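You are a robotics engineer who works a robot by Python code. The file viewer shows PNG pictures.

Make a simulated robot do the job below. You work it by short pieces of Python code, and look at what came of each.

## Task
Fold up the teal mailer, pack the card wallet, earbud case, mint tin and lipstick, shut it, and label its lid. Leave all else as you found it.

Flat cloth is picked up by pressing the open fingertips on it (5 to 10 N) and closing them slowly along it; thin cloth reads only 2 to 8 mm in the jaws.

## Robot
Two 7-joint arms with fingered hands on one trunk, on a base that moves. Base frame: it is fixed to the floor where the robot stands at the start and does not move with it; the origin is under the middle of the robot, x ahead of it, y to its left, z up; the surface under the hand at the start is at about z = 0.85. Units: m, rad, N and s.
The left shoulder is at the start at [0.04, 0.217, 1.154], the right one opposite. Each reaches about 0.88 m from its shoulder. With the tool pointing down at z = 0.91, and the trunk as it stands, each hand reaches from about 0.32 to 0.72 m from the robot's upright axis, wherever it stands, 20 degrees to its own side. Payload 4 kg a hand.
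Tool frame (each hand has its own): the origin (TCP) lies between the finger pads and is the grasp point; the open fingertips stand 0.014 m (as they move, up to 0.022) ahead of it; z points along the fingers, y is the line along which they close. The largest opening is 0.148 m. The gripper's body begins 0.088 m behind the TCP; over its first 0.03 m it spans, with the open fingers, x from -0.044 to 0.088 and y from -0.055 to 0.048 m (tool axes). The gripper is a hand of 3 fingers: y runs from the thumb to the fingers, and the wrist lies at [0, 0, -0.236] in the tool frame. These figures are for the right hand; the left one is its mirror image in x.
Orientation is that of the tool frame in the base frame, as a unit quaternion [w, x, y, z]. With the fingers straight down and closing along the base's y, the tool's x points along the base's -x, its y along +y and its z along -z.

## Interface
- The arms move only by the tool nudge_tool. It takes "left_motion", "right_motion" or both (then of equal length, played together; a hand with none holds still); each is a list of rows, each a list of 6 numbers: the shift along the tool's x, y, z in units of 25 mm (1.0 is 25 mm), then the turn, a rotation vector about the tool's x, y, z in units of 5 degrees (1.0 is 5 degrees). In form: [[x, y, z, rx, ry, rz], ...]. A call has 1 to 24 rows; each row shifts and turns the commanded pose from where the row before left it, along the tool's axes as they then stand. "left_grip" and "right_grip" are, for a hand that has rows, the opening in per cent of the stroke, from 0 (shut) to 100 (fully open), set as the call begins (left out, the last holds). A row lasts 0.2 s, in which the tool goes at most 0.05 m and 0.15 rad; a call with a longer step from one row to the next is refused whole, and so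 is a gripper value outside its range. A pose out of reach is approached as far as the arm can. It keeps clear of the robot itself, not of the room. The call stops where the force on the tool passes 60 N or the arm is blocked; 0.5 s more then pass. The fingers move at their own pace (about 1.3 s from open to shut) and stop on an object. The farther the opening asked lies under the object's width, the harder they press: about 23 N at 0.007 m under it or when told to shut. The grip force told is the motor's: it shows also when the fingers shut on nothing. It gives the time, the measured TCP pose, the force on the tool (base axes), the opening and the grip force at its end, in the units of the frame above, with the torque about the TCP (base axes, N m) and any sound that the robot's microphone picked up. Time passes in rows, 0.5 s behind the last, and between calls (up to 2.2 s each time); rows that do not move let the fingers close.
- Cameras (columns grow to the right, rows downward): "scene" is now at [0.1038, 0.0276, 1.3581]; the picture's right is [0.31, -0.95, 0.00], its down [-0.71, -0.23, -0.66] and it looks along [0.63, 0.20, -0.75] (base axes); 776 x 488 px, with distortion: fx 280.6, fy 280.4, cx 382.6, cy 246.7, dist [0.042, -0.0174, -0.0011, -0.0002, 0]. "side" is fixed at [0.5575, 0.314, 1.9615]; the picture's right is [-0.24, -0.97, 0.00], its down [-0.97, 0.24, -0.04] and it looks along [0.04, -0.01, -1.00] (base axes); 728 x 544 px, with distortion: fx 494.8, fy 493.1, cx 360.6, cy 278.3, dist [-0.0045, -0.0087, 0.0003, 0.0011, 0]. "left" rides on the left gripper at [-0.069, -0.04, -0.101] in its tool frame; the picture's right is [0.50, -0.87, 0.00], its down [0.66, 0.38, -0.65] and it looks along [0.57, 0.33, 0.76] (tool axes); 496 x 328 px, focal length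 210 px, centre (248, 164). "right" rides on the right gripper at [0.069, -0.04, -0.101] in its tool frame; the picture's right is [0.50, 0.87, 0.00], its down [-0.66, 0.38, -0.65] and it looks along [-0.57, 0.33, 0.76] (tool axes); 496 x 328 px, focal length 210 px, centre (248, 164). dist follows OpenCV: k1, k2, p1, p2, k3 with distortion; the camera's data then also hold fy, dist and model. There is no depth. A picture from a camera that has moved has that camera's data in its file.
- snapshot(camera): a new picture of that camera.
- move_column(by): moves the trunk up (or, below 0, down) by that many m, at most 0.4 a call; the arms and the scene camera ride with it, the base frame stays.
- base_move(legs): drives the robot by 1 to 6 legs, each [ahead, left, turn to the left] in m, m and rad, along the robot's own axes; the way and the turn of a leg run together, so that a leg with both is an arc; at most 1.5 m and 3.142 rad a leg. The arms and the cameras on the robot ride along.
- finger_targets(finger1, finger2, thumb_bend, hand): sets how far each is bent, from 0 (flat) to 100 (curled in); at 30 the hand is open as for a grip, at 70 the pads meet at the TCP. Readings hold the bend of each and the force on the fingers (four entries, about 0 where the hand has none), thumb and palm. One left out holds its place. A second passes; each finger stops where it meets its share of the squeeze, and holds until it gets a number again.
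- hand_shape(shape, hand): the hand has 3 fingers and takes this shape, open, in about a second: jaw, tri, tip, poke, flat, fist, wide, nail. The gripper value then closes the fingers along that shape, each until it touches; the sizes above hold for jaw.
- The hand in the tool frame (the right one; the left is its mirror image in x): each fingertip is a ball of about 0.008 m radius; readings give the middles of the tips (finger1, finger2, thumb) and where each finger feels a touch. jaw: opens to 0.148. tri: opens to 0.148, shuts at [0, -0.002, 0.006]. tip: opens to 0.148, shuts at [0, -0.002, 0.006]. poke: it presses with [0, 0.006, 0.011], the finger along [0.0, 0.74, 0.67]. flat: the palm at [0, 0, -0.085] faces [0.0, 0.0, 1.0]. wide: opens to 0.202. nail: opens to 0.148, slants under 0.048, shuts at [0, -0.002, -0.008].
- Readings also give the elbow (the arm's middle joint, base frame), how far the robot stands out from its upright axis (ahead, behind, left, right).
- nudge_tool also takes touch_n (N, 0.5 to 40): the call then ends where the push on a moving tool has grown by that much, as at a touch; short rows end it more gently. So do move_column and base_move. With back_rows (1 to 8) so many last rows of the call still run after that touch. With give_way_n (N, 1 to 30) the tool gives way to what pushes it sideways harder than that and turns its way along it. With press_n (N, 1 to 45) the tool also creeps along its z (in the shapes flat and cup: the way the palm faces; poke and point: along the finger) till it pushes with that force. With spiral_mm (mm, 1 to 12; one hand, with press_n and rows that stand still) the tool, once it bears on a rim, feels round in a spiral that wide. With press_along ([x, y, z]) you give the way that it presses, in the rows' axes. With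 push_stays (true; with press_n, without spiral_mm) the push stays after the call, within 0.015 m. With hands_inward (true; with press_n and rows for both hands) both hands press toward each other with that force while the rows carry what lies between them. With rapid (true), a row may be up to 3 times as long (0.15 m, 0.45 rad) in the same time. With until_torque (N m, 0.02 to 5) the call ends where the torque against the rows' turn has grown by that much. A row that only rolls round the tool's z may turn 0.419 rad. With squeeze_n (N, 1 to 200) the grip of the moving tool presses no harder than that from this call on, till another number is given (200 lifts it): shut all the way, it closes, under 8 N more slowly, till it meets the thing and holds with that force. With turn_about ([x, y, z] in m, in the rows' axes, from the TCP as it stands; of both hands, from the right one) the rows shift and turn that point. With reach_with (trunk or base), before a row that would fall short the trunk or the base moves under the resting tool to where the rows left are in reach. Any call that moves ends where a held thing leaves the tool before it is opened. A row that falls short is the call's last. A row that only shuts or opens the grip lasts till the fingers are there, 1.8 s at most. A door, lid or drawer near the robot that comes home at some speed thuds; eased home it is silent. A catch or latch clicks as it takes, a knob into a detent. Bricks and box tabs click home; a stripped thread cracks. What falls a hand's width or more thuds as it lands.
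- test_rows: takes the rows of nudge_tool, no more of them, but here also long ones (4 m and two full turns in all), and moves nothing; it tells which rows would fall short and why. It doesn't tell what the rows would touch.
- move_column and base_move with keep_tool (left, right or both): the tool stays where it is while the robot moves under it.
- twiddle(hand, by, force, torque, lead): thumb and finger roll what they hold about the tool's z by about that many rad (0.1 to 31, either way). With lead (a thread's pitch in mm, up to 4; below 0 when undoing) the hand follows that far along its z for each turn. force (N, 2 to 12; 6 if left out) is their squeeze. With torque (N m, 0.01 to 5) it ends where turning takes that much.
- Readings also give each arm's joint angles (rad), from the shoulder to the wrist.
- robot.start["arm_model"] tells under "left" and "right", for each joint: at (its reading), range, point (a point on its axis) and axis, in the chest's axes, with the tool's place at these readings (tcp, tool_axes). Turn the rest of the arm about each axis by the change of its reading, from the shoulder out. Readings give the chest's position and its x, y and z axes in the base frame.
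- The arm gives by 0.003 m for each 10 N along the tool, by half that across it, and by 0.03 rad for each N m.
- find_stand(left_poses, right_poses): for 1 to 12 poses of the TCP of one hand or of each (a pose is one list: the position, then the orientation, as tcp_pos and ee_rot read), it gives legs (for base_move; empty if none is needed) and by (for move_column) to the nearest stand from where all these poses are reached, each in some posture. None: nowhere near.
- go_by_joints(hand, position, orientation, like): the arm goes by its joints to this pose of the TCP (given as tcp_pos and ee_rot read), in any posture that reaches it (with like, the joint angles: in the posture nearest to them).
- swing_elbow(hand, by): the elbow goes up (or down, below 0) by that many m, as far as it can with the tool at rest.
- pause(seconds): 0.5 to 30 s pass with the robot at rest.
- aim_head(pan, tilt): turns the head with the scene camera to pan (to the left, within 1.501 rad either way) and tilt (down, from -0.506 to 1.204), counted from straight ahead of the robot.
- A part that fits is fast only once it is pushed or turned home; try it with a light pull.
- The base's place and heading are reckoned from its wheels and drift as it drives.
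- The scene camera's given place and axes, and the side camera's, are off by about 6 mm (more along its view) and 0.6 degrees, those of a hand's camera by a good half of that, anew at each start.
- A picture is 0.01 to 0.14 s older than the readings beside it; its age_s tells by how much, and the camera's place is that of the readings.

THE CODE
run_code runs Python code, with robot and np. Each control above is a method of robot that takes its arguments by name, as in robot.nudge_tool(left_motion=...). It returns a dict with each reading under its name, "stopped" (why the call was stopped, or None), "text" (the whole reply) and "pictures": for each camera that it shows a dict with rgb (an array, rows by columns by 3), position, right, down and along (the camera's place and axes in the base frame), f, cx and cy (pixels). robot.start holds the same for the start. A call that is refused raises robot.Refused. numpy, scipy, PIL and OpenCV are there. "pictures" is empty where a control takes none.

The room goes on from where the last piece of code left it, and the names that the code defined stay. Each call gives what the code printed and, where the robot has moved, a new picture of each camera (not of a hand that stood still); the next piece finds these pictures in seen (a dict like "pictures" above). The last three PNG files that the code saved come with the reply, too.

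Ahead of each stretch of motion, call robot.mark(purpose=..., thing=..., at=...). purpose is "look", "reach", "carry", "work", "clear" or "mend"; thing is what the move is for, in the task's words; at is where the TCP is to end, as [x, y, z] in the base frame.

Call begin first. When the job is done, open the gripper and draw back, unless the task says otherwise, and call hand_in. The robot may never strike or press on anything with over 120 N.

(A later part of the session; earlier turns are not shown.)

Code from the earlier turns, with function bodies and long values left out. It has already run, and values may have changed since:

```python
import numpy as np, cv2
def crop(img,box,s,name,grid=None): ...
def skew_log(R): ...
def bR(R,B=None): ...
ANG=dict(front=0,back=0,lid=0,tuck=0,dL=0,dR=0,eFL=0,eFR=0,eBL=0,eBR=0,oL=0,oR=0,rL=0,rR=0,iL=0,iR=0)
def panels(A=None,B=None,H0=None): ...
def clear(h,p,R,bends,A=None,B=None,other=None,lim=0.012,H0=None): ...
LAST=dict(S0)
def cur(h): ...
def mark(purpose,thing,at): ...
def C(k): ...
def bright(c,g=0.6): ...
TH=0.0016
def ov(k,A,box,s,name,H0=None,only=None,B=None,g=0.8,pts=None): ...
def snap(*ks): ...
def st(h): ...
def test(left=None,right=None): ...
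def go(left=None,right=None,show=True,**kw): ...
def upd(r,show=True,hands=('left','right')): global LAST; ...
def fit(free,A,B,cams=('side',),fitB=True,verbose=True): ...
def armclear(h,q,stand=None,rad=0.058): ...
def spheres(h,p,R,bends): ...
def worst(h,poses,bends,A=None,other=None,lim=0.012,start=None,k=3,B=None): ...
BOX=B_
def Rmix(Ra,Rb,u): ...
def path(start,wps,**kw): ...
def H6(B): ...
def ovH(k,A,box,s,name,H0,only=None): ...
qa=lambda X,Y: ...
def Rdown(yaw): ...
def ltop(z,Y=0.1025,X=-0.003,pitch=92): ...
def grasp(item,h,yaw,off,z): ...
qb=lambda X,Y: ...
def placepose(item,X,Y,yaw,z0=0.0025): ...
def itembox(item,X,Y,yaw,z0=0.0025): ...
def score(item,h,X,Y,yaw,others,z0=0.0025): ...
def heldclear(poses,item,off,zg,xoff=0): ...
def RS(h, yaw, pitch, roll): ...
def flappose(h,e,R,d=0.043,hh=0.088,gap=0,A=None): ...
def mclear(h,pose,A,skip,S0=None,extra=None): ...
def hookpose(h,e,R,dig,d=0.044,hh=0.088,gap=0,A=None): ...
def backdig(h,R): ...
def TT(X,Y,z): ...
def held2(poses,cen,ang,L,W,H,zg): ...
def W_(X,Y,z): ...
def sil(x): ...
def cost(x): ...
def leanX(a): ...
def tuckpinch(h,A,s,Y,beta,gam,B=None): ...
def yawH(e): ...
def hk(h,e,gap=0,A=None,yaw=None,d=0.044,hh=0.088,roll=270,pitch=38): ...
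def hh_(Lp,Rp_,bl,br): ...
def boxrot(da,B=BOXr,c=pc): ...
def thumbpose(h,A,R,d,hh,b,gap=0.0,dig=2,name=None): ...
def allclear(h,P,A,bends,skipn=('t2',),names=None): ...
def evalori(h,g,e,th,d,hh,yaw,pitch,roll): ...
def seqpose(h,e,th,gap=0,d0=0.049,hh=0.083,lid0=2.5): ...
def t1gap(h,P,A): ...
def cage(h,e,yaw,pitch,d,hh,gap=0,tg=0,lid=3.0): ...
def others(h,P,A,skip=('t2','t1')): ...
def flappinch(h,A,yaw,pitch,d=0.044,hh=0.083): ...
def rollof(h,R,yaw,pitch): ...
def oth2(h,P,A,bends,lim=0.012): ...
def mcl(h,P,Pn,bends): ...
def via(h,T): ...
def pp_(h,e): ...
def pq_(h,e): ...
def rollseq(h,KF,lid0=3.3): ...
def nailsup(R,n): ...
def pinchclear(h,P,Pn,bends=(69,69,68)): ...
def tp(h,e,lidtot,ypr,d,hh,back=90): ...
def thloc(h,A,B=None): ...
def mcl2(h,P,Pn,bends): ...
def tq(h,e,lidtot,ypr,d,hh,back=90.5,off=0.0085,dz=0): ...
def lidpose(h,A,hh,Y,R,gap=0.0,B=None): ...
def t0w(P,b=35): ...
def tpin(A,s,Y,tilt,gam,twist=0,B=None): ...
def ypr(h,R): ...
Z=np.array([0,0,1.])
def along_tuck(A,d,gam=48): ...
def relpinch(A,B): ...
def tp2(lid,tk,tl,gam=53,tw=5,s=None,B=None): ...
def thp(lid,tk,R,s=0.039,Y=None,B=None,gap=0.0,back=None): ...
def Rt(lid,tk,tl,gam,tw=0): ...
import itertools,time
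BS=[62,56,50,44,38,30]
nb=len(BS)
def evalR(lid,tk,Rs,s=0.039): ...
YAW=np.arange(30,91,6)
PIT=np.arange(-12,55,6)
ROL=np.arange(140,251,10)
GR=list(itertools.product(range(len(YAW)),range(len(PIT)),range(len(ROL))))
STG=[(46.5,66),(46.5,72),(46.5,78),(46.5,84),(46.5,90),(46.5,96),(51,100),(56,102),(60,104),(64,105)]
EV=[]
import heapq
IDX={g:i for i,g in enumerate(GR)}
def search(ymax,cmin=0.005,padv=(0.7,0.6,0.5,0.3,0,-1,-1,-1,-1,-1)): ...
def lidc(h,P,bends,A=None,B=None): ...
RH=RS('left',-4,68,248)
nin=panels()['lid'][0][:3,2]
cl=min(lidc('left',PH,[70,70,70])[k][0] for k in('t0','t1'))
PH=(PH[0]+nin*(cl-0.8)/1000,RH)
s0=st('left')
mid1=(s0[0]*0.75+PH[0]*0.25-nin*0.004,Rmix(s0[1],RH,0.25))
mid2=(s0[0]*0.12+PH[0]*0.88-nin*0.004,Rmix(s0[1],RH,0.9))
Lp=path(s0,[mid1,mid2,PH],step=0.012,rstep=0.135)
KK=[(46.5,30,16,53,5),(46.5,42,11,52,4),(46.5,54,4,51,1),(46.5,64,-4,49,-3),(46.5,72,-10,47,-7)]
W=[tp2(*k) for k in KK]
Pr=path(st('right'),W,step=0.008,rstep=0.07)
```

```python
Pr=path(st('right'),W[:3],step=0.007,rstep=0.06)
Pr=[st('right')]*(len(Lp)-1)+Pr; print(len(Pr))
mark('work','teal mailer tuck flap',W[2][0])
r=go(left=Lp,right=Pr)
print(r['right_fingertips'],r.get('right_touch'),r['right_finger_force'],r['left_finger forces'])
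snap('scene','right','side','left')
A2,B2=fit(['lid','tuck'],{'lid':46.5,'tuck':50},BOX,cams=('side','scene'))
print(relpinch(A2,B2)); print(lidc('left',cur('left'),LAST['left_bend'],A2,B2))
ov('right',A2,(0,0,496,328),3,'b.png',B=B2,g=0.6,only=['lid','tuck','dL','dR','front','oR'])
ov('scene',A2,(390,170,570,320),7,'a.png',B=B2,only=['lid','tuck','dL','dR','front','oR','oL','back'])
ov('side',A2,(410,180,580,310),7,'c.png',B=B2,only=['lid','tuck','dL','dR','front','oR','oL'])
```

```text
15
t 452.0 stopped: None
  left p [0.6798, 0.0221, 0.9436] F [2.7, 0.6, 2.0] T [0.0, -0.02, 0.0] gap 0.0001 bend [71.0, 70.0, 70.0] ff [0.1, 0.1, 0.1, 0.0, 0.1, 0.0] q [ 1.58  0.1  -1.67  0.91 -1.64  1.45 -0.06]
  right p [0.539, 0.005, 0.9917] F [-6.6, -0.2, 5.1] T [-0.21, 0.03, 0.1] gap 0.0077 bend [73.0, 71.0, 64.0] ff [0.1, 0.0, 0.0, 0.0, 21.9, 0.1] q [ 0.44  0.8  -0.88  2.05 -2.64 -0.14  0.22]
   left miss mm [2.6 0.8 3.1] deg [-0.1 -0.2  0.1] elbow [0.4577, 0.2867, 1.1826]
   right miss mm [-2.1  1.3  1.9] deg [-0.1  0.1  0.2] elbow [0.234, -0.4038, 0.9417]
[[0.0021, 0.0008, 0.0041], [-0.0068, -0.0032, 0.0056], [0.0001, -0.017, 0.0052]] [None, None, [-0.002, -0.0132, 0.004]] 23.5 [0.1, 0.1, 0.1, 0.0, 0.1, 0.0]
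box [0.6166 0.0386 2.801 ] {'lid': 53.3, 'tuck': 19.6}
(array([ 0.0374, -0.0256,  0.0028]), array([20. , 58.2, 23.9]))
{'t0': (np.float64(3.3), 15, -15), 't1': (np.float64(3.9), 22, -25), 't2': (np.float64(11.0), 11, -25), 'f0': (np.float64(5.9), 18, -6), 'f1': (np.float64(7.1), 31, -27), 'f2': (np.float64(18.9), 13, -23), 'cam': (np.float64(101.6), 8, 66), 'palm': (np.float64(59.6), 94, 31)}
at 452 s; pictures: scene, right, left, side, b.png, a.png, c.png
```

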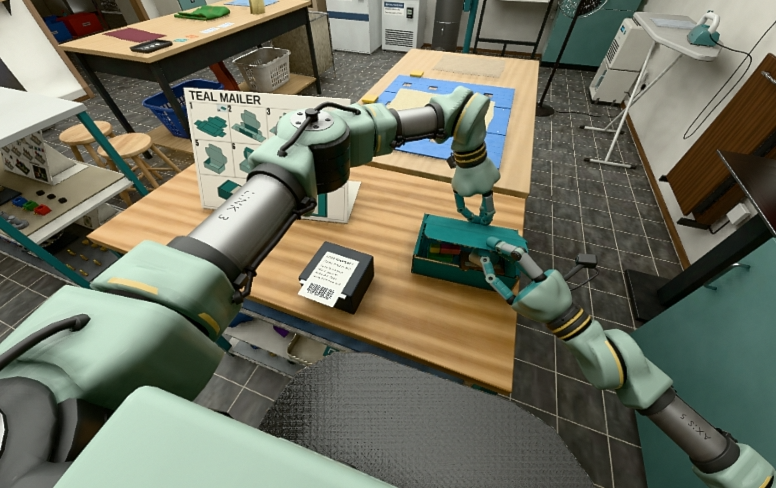

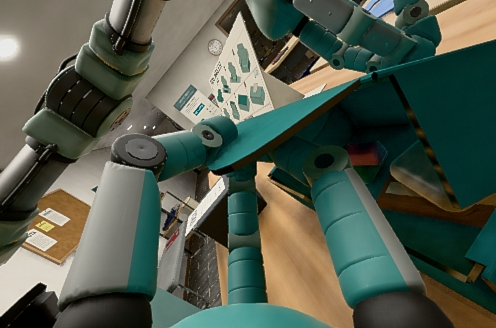

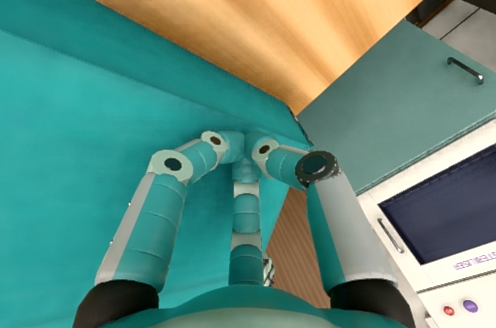

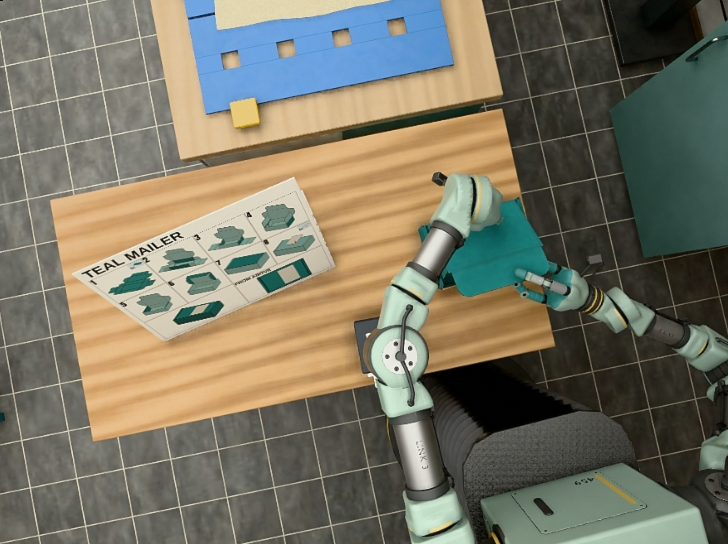

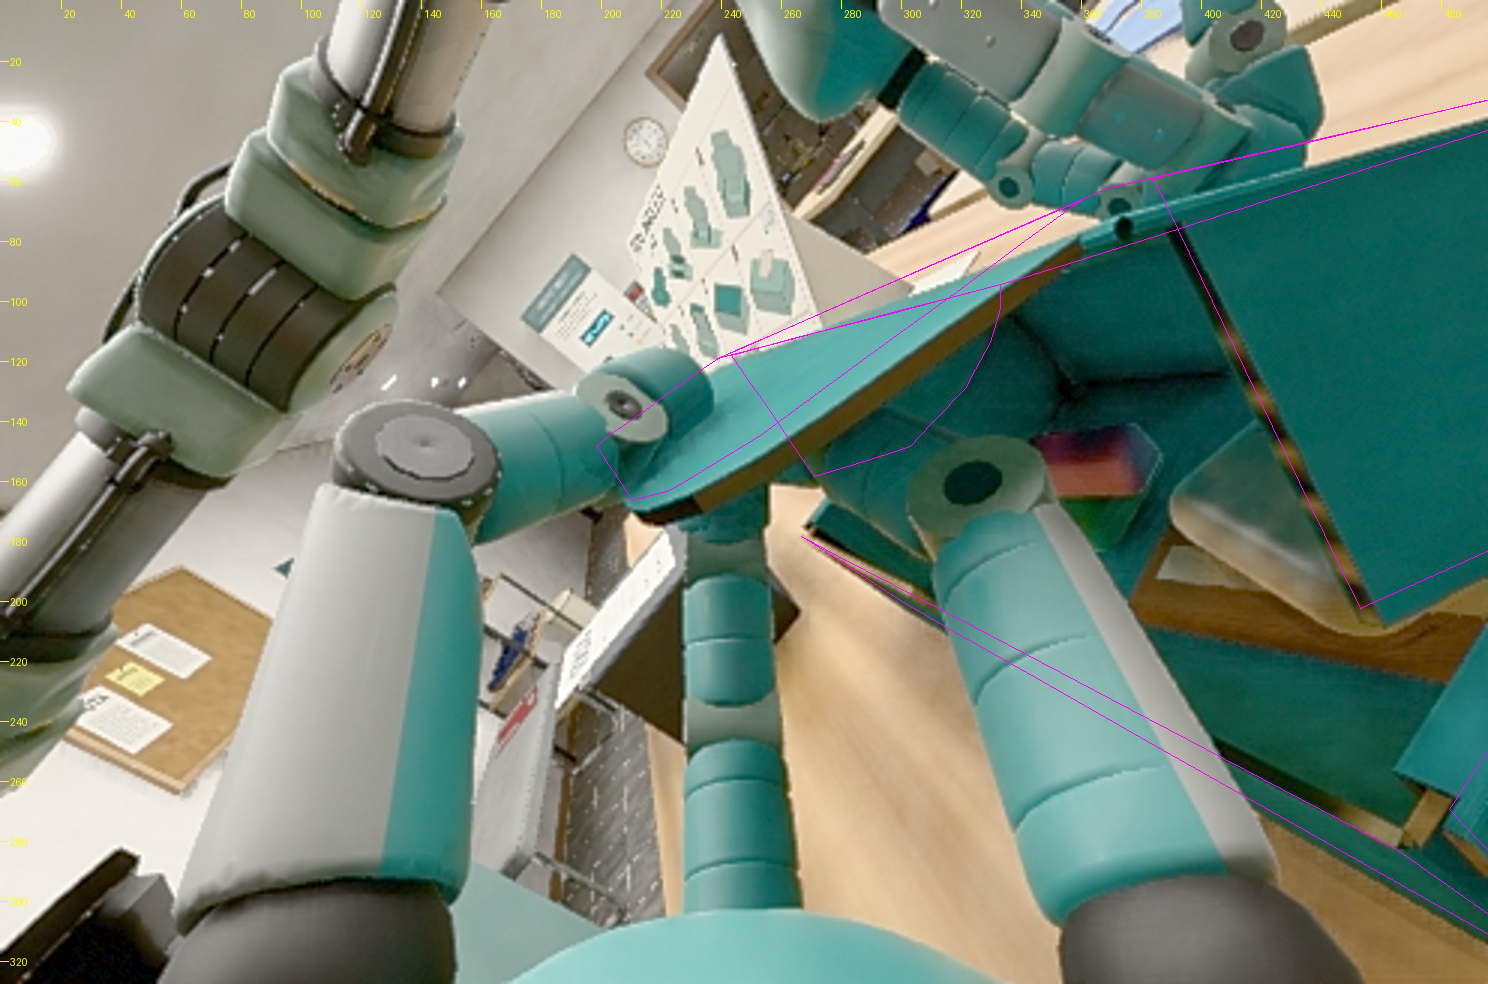

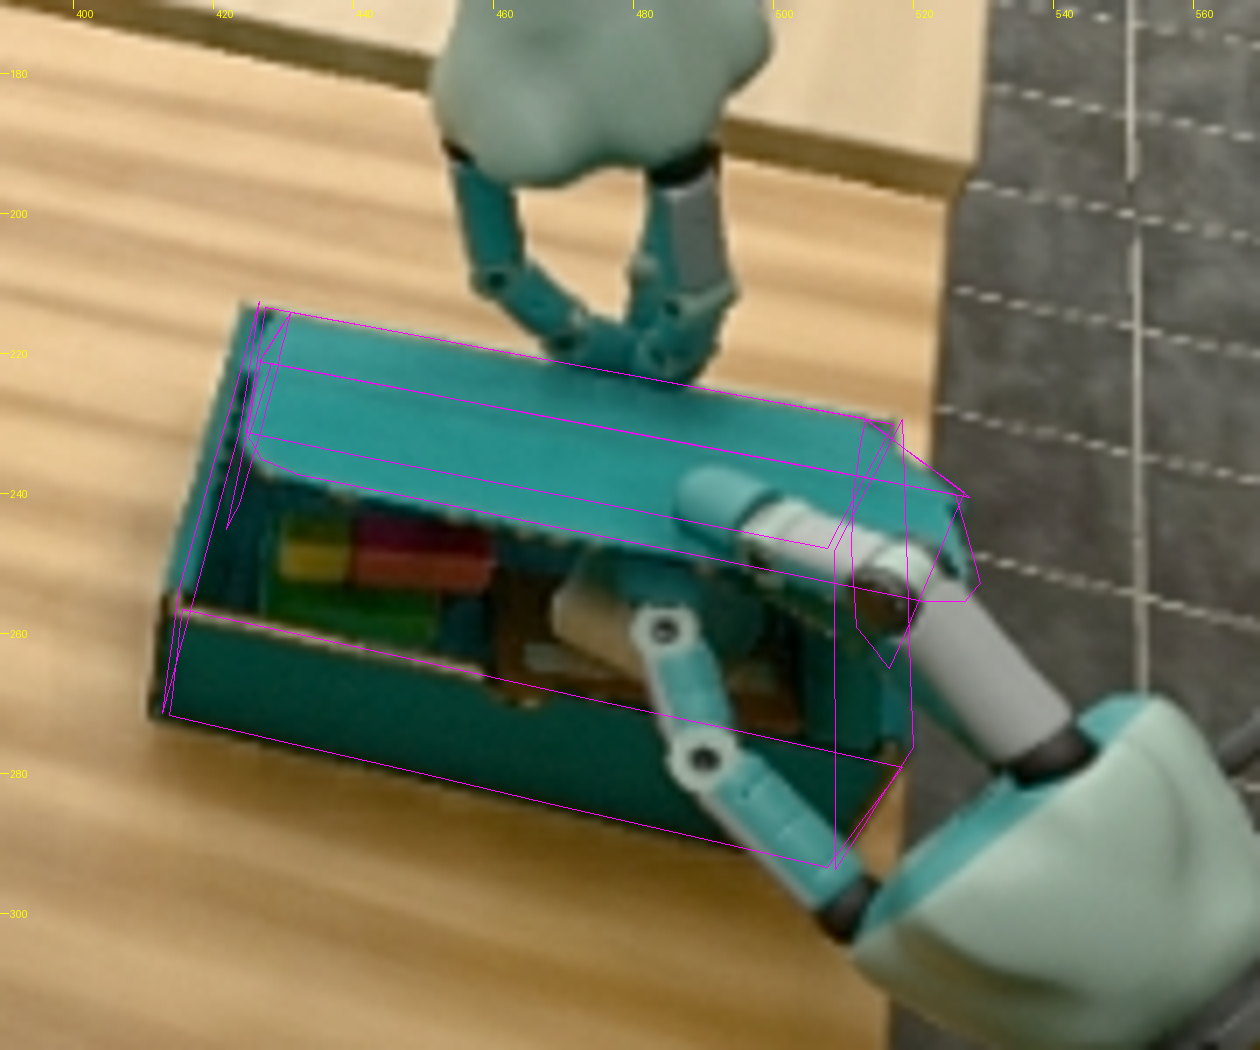

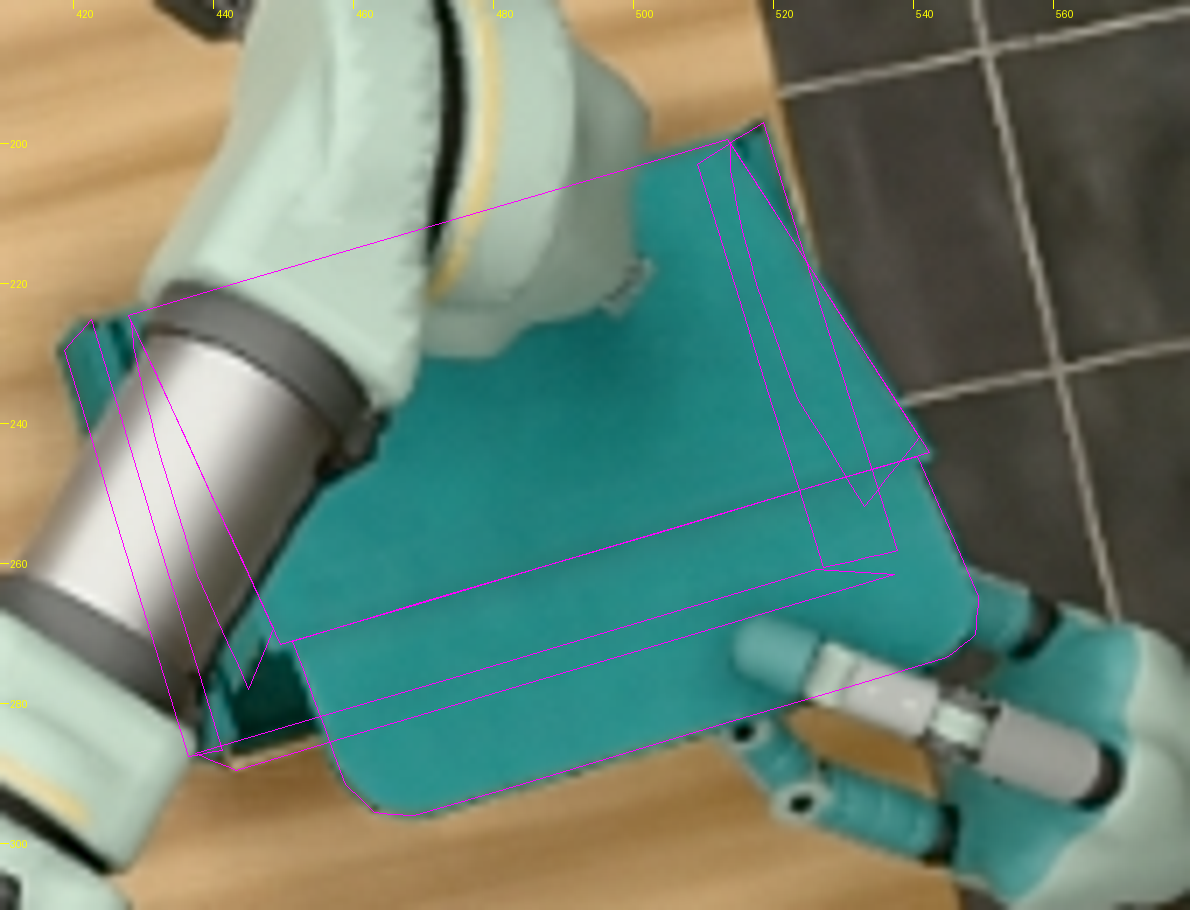

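```python
r=upd(robot.pause(seconds=0.5))
snap('scene','right','side','left')
A2,B2=fit(['lid','tuck'],{'lid':54,'tuck':20},[0.6166,0.0386,2.8],cams=('side','scene'))
print(relpinch(A2,B2)); print(lidc('left',cur('left'),LAST['left_bend'],A2,B2))
A3={'lid':55,'tuck':20}
ov('right',A3,(0,0,496,328),3,'b.png',B=B2,g=0.6,only=['lid','tuck','dL','dR','front','oR'])
ov('left',A3,(0,0,496,328),3,'a.png',B=B2,only=['lid','tuck','back','oR'])
crop(bright(C('scene'),0.6)['rgb'],(400,195,540,300),9,'c.png',grid=20)
```

```text
t 452.5 stopped: None
  left p [0.6798, 0.0221, 0.9436] F [3.7, -0.1, 2.6] T [0.0, -0.05, 0.02] gap 0.0001 bend [71.0, 70.0, 70.0] ff [0.0, 0.0, 0.0, 0.1, 0.0, 0.0] q [ 1.58  0.1  -1.67  0.9  -1.64  1.45 -0.06]
  right p [0.539, 0.0051, 0.9914] F [-5.9, 0.4, 3.9] T [-0.17, 0.08, 0.14] gap 0.0077 bend [73.0, 71.0, 64.0] ff [0.0, 0.0, 0.0, 0.0, 21.8, 0.0] q [ 0.44  0.8  -0.88  2.05 -2.64 -0.14  0.22]
box [0.6167 0.0386 2.8477] {'lid': 53.5, 'tuck': 19.6}
(array([ 0.0373, -0.0254,  0.0026]), array([20. , 58.2, 23.8]))
{'t0': (np.float64(3.3), 15, -15), 't1': (np.float64(3.9), 22, -26), 't2': (np.float64(11.0), 11, -25), 'f0': (np.float64(5.9), 18, -6), 'f1': (np.float64(7.2), 31, -27), 'f2': (np.float64(18.8), 13, -23), 'cam': (np.float64(101.6), 8, 66), 'palm': (np.float64(59.8), 94, 31)}
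at 452 s; pictures: scene, side, b.png, a.png, c.png
```

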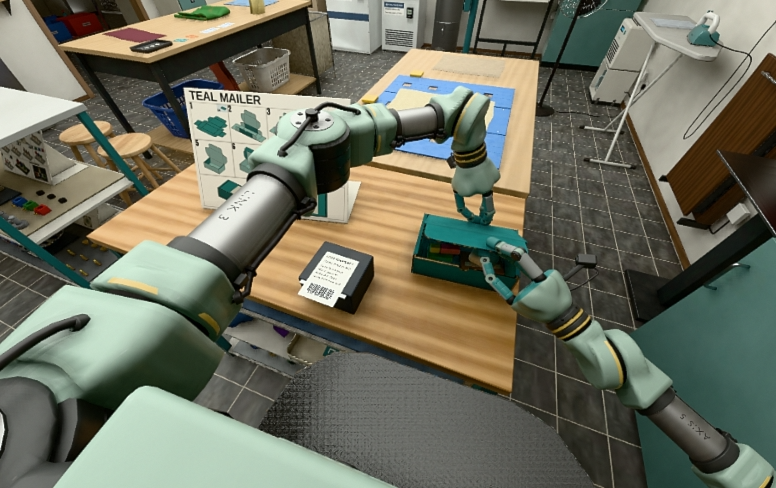

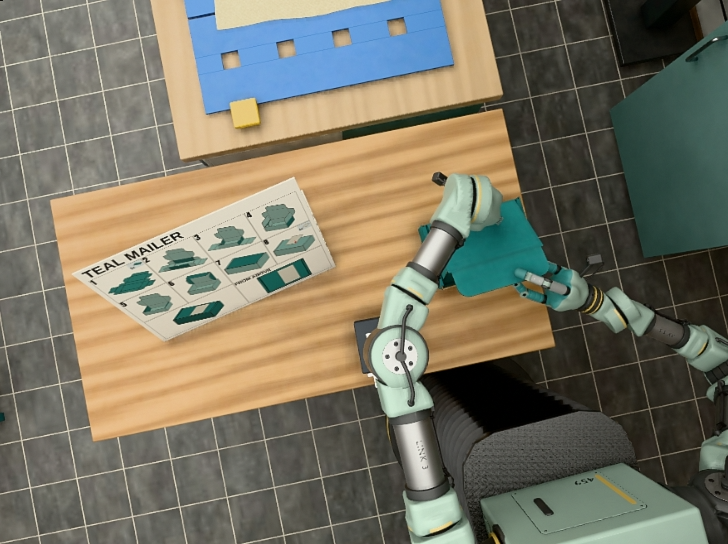

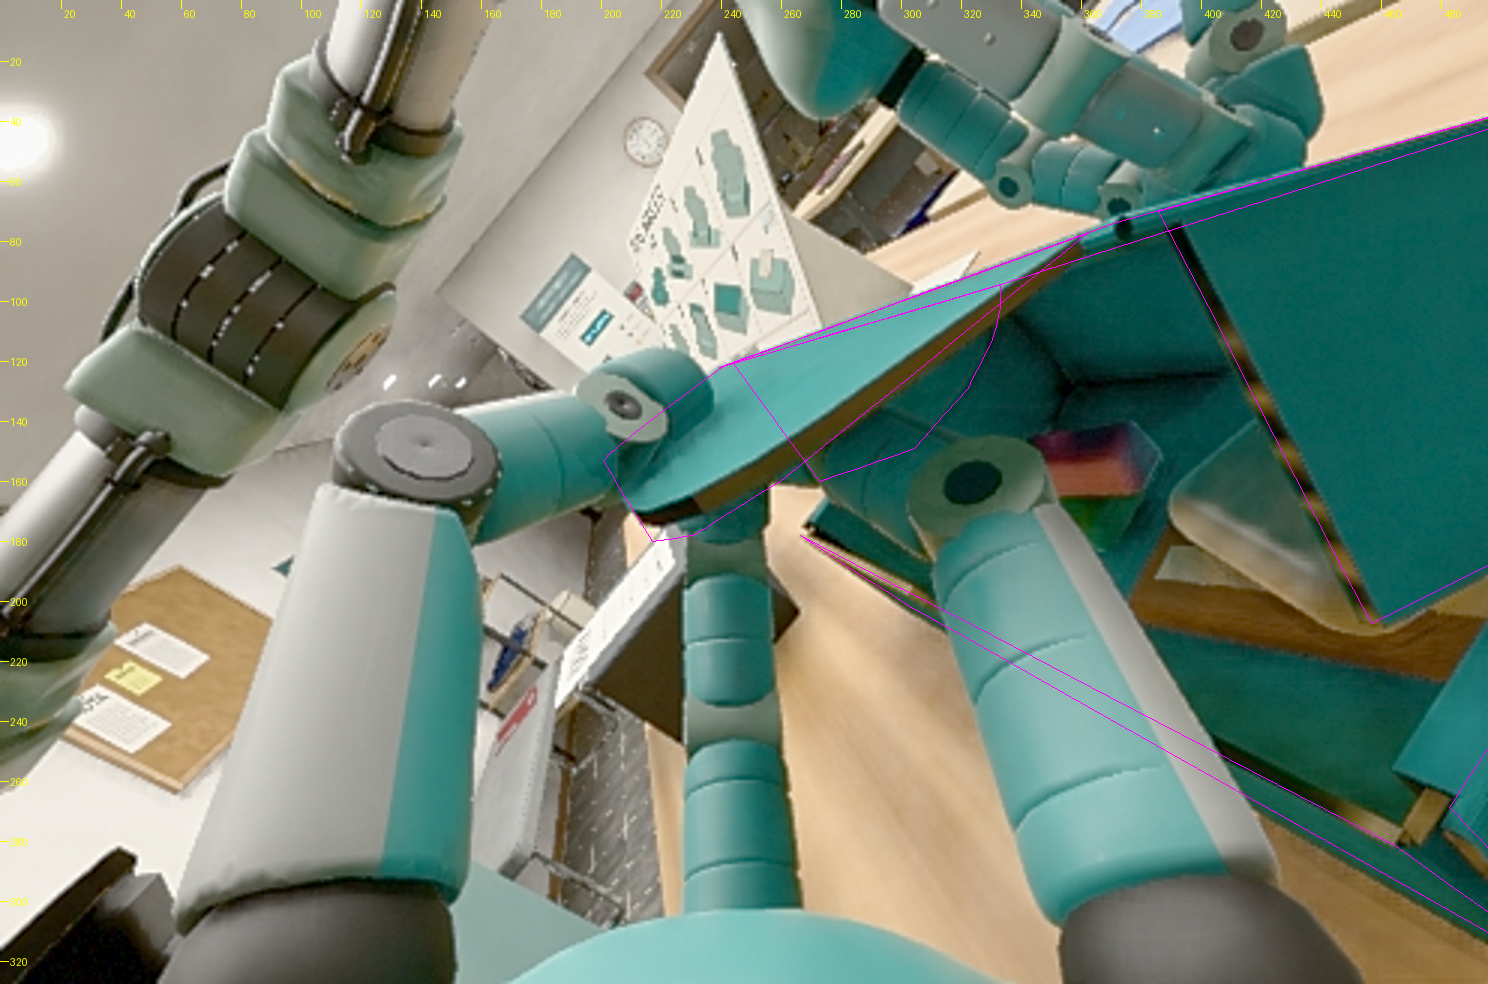

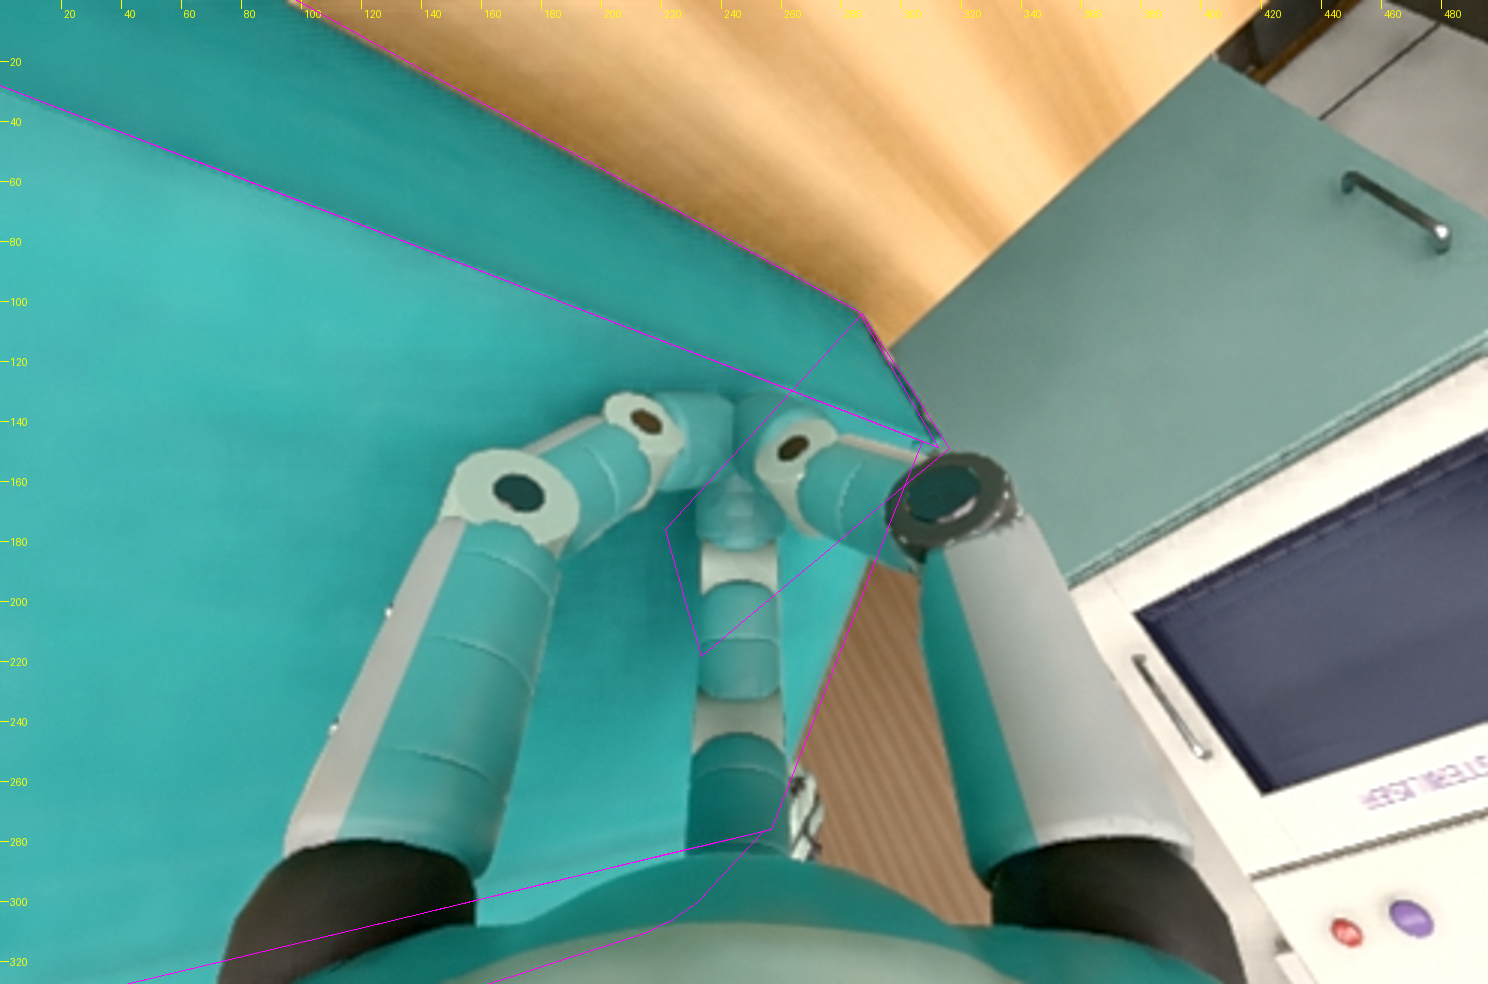

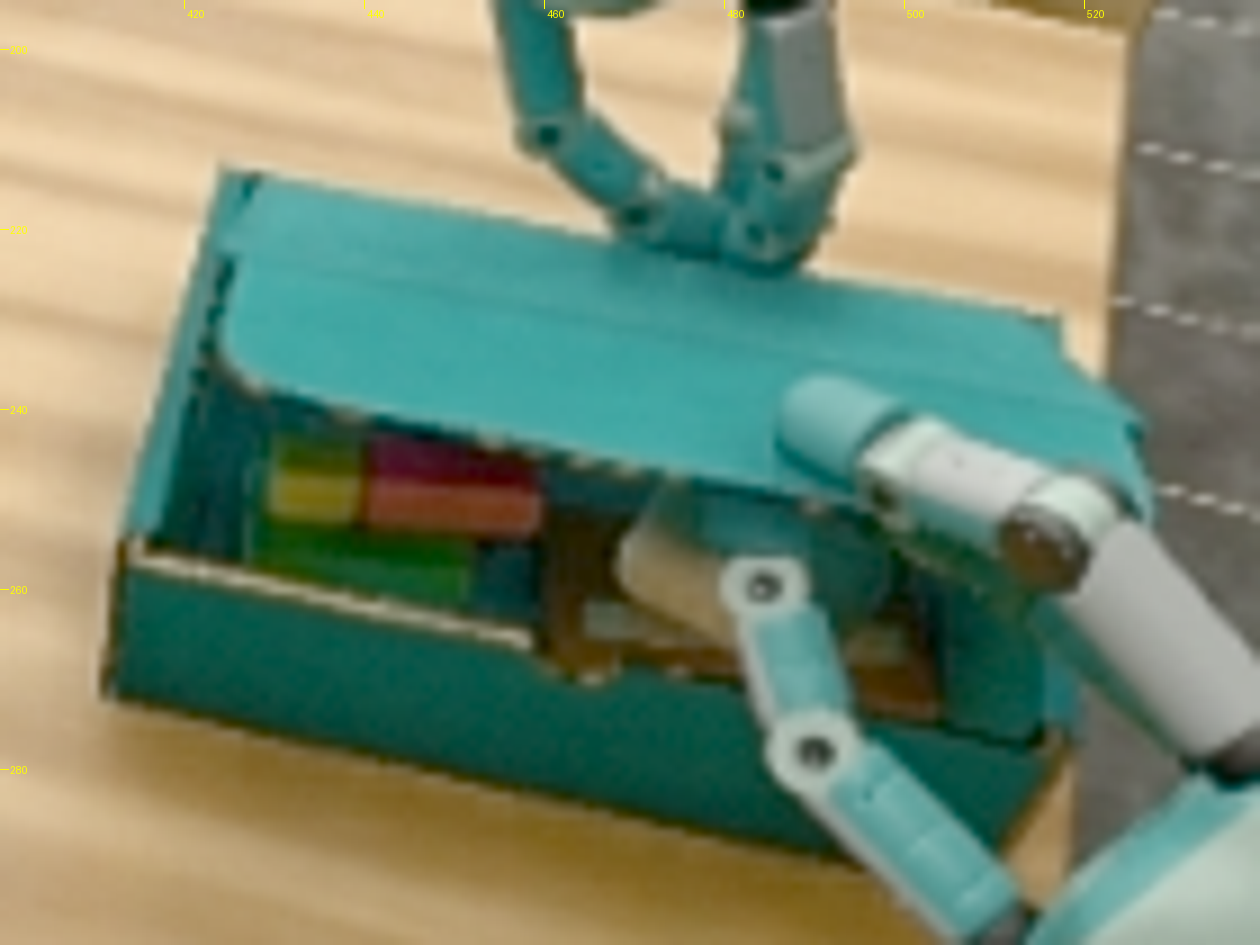

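```python
BOX[:]=[0.6167,0.0386,2.85]; ANG.update({'back':91,'lid':55.4,'tuck':17.3})
XB=bR(np.eye(3))[:,0]; YB=bR(np.eye(3))[:,1]
loc,ang=relpinch({},BOX); print(loc,ang)
T=np.array(LAST['right_fingertips']); PC=(T[0]+T[1])/4+T[2]/2; S_,Y_=float(loc[0]),float(loc[1]); print(PC)
w0=tp2(55.4,17.3,ang[0],ang[1],ang[2]); s0=st('right'); off=s0[0]-w0[0]; print(np.round(1000*off,1),np.round(np.degrees(skew_log(w0[1]@s0[1].T)),1))
KK=[(55,29,19,57,21),(53.5,41,15,56,15),(51.5,54,9,54,8)]
W=[tp2(*k) for k in KK]
for k,w in zip(KK,W):
    c=clear('right',*w,[72,71,64],{'lid':k[0],'tuck':k[1]},lim=0.025); print('  ',k,np.round(1000*(w[0]-w0[0]),1),ypr('right',w[1]),np.round(w[0]-0.236*w[1][:,2],3),{a:b for a,b in c.items() if not a.endswith('-tuck') or a[0] not in 'tf'})
W=[(p+off,R) for p,R in W]
Pr=path(s0,W,step=0.003,rstep=0.05); print(len(Pr),test(right=Pr))
print(armclear('right',LAST['right_joint angles']))
```

```text
[ 0.0368 -0.0254  0.0003] [20.5 58.5 24.7]
[-0.0011 -0.0091  0.005 ]
[ 1.5 -2.  -2. ] [-0.1 -0.   0.2]
   (55, 29, 19, 57, 21) [ 0.4  0.1 -6.2] (34, -16, 163) [ 0.421 -0.188  0.92 ] {'f0-dR': 14, 'f0-lid': 16, 't0-lid': 18}
   (53.5, 41, 15, 56, 15) [  3.1   0.2 -10. ] (33, -18, 160) [ 0.431 -0.189  0.909] {'f0-dR': 10, 'f0-lid': 18, 'palm-front': 19, 't0-lid': 19, 'palm-eFR': 20, 'palm-oR': 23, 'f0-front': 25}
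   (51.5, 54, 9, 54, 8) [  7.5   0.3 -13. ] (33, -18, 158) [ 0.435 -0.189  0.904] {'f0-dR': 6, 'palm-front': 14, 'palm-eFR': 15, 'palm-oR': 18, 'palm-rR': 20, 'f0-lid': 21, 't0-lid': 21, 'f0-front': 22, 'f0-oR': 22, 'f0-rR': 23, 'palm-iR': 23, 'f0-eFR': 24, 'f0-iR': 24}
8 True
(array([ 0.23 , -0.408,  0.944]), {'table': 88, 'printer': 364, 'label': 383, 'card': 543})
at 452 s; pictures: scene, side
```

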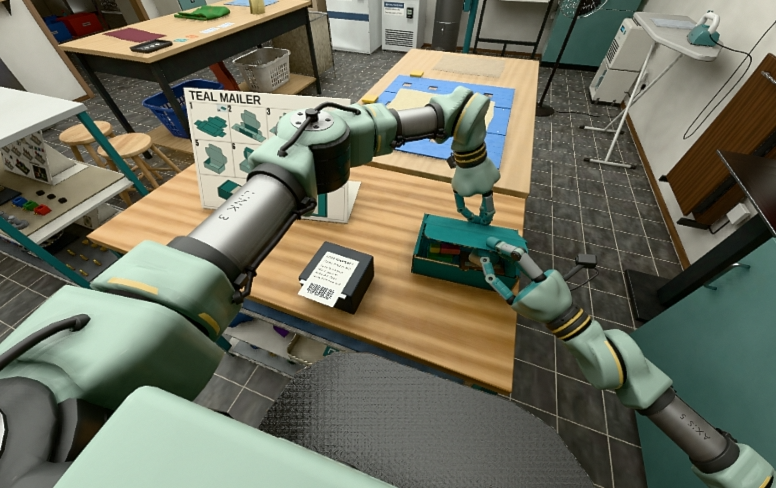

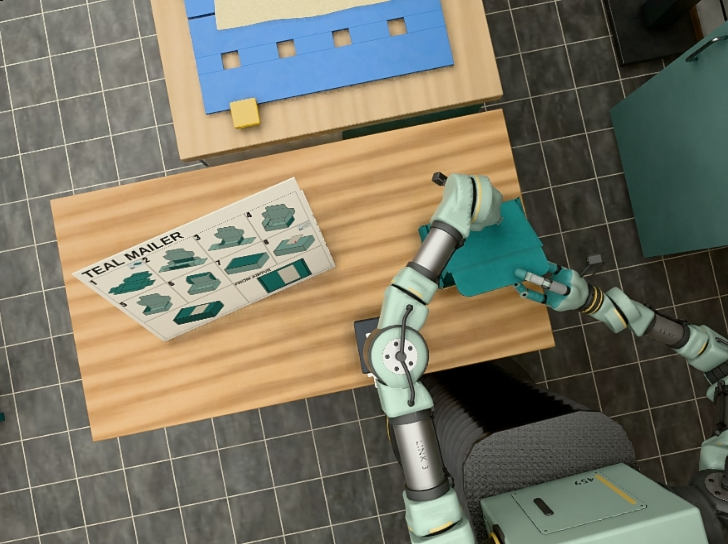

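```python
KK=[(53.0,29,20,57,22),(50.8,41,17,56,17),(48.6,54,11,54,10)]
W=[tp2(*k) for k in KK]
for k,w in zip(KK,W):
    c=clear('right',*w,[72,71,64],{'lid':k[0],'tuck':k[1]},lim=0.02); print('  ',k,np.round(1000*(w[0]-w0[0]),1),ypr('right',w[1]),{a:b for a,b in c.items() if not a.endswith('-tuck') or a[0] not in 'tf'})
W=[(p+off,R) for p,R in W]
Pr=path(s0,W,step=0.002,rstep=0.05); print(len(Pr),test(right=Pr))
p,R=st('left'); Lp=path(st('left'),[(p+0.0015*(-0.82*XB-0.57*Z),R)],n=3)
mark('work','teal mailer tuck flap',W[-1][0])
r=go(left=Lp,right=Pr+[Pr[-1]]*2)
print(r['right_fingertips'],r.get('right_touch'),r['right_finger_force'],r['left_finger forces'])
snap('scene','right','side','left')
A2,B2=fit(['lid','tuck'],{'lid':51,'tuck':42},BOX,cams=('side','scene'))
print(relpinch(A2,B2)); print(lidc('left',cur('left'),LAST['left_bend'],A2,B2))
ov('right',A2,(0,0,496,328),3,'b.png',B=B2,g=0.6,only=['lid','tuck','dL','dR','front','oR'])
ov('scene',A2,(390,170,570,320),7,'a.png',B=B2,only=['lid','tuck','dL','dR','front','oR','oL','back'])
```

```text
(53.0, 29, 20, 57, 22) [ 3.1  0.3 -1.2] (35, -16, 164) {'f0-dR': 14, 'f0-lid': 16, 't0-lid': 17}
   (50.8, 41, 17, 56, 17) [ 6.7  0.5 -3.2] (33, -19, 161) {'f0-dR': 10, 'f0-lid': 18, 't0-lid': 18, 'palm-front': 19}
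   (48.6, 54, 11, 54, 10) [11.2  0.5 -6. ] (33, -19, 158) {'f0-dR': 5, 'palm-front': 14, 'palm-eFR': 15, 'palm-oR': 18, 'palm-rR': 20}
9 True
t 454.8 stopped: None
  left p [0.6797, 0.0225, 0.9432] F [7.9, 0.9, 3.6] T [-0.02, -0.08, 0.05] gap 0.0001 bend [71.0, 70.0, 70.0] ff [0.0, 0.0, 0.1, 0.1, 0.0, 0.1] q [ 1.58  0.1  -1.67  0.91 -1.64  1.44 -0.06]
  right p [0.5476, 0.0045, 0.9851] F [-11.3, 0.9, 5.6] T [-0.19, -0.06, 0.08] gap 0.0082 bend [73.0, 71.0, 64.0] ff [0.0, 0.1, 0.1, 0.1, 21.6, 0.0] q [ 0.53  0.78 -1.03  1.88 -2.45 -0.47  0.01]
   left miss mm [3.6 1.3 3.9] deg [-0.  -0.5  0.3] elbow [0.4577, 0.2867, 1.1826]
   right miss mm [-4.2  0.8  1.3] deg [-0.1 -0.5  0.2] elbow [0.2545, -0.4, 0.9503]
[[0.0006, 0.0002, 0.0035], [-0.0069, -0.0039, 0.0048], [0.0001, -0.0187, 0.0064]] [None, None, [-0.0019, -0.0142, 0.004]] 22.9 [0.0, 0.0, 0.1, 0.1, 0.0, 0.1]
box [0.6198 0.0389 2.293 ] {'lid': 52.9, 'tuck': 26.9}
(array([ 0.0355, -0.0269,  0.0063]), array([23.6, 61. , 30.7]))
{'t0': (np.float64(0.5), 18, -14), 't1': (np.float64(1.1), 25, -25), 't2': (np.float64(8.4), 14, -24), 'f0': (np.float64(3.0), 21, -5), 'f1': (np.float64(4.1), 34, -26), 'f2': (np.float64(16.2), 16, -22), 'cam': (np.float64(98.4), 15, 68), 'palm': (np.float64(54.9), 99, 31)}
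at 455 s; pictures: scene, right, side, b.png, a.png
```

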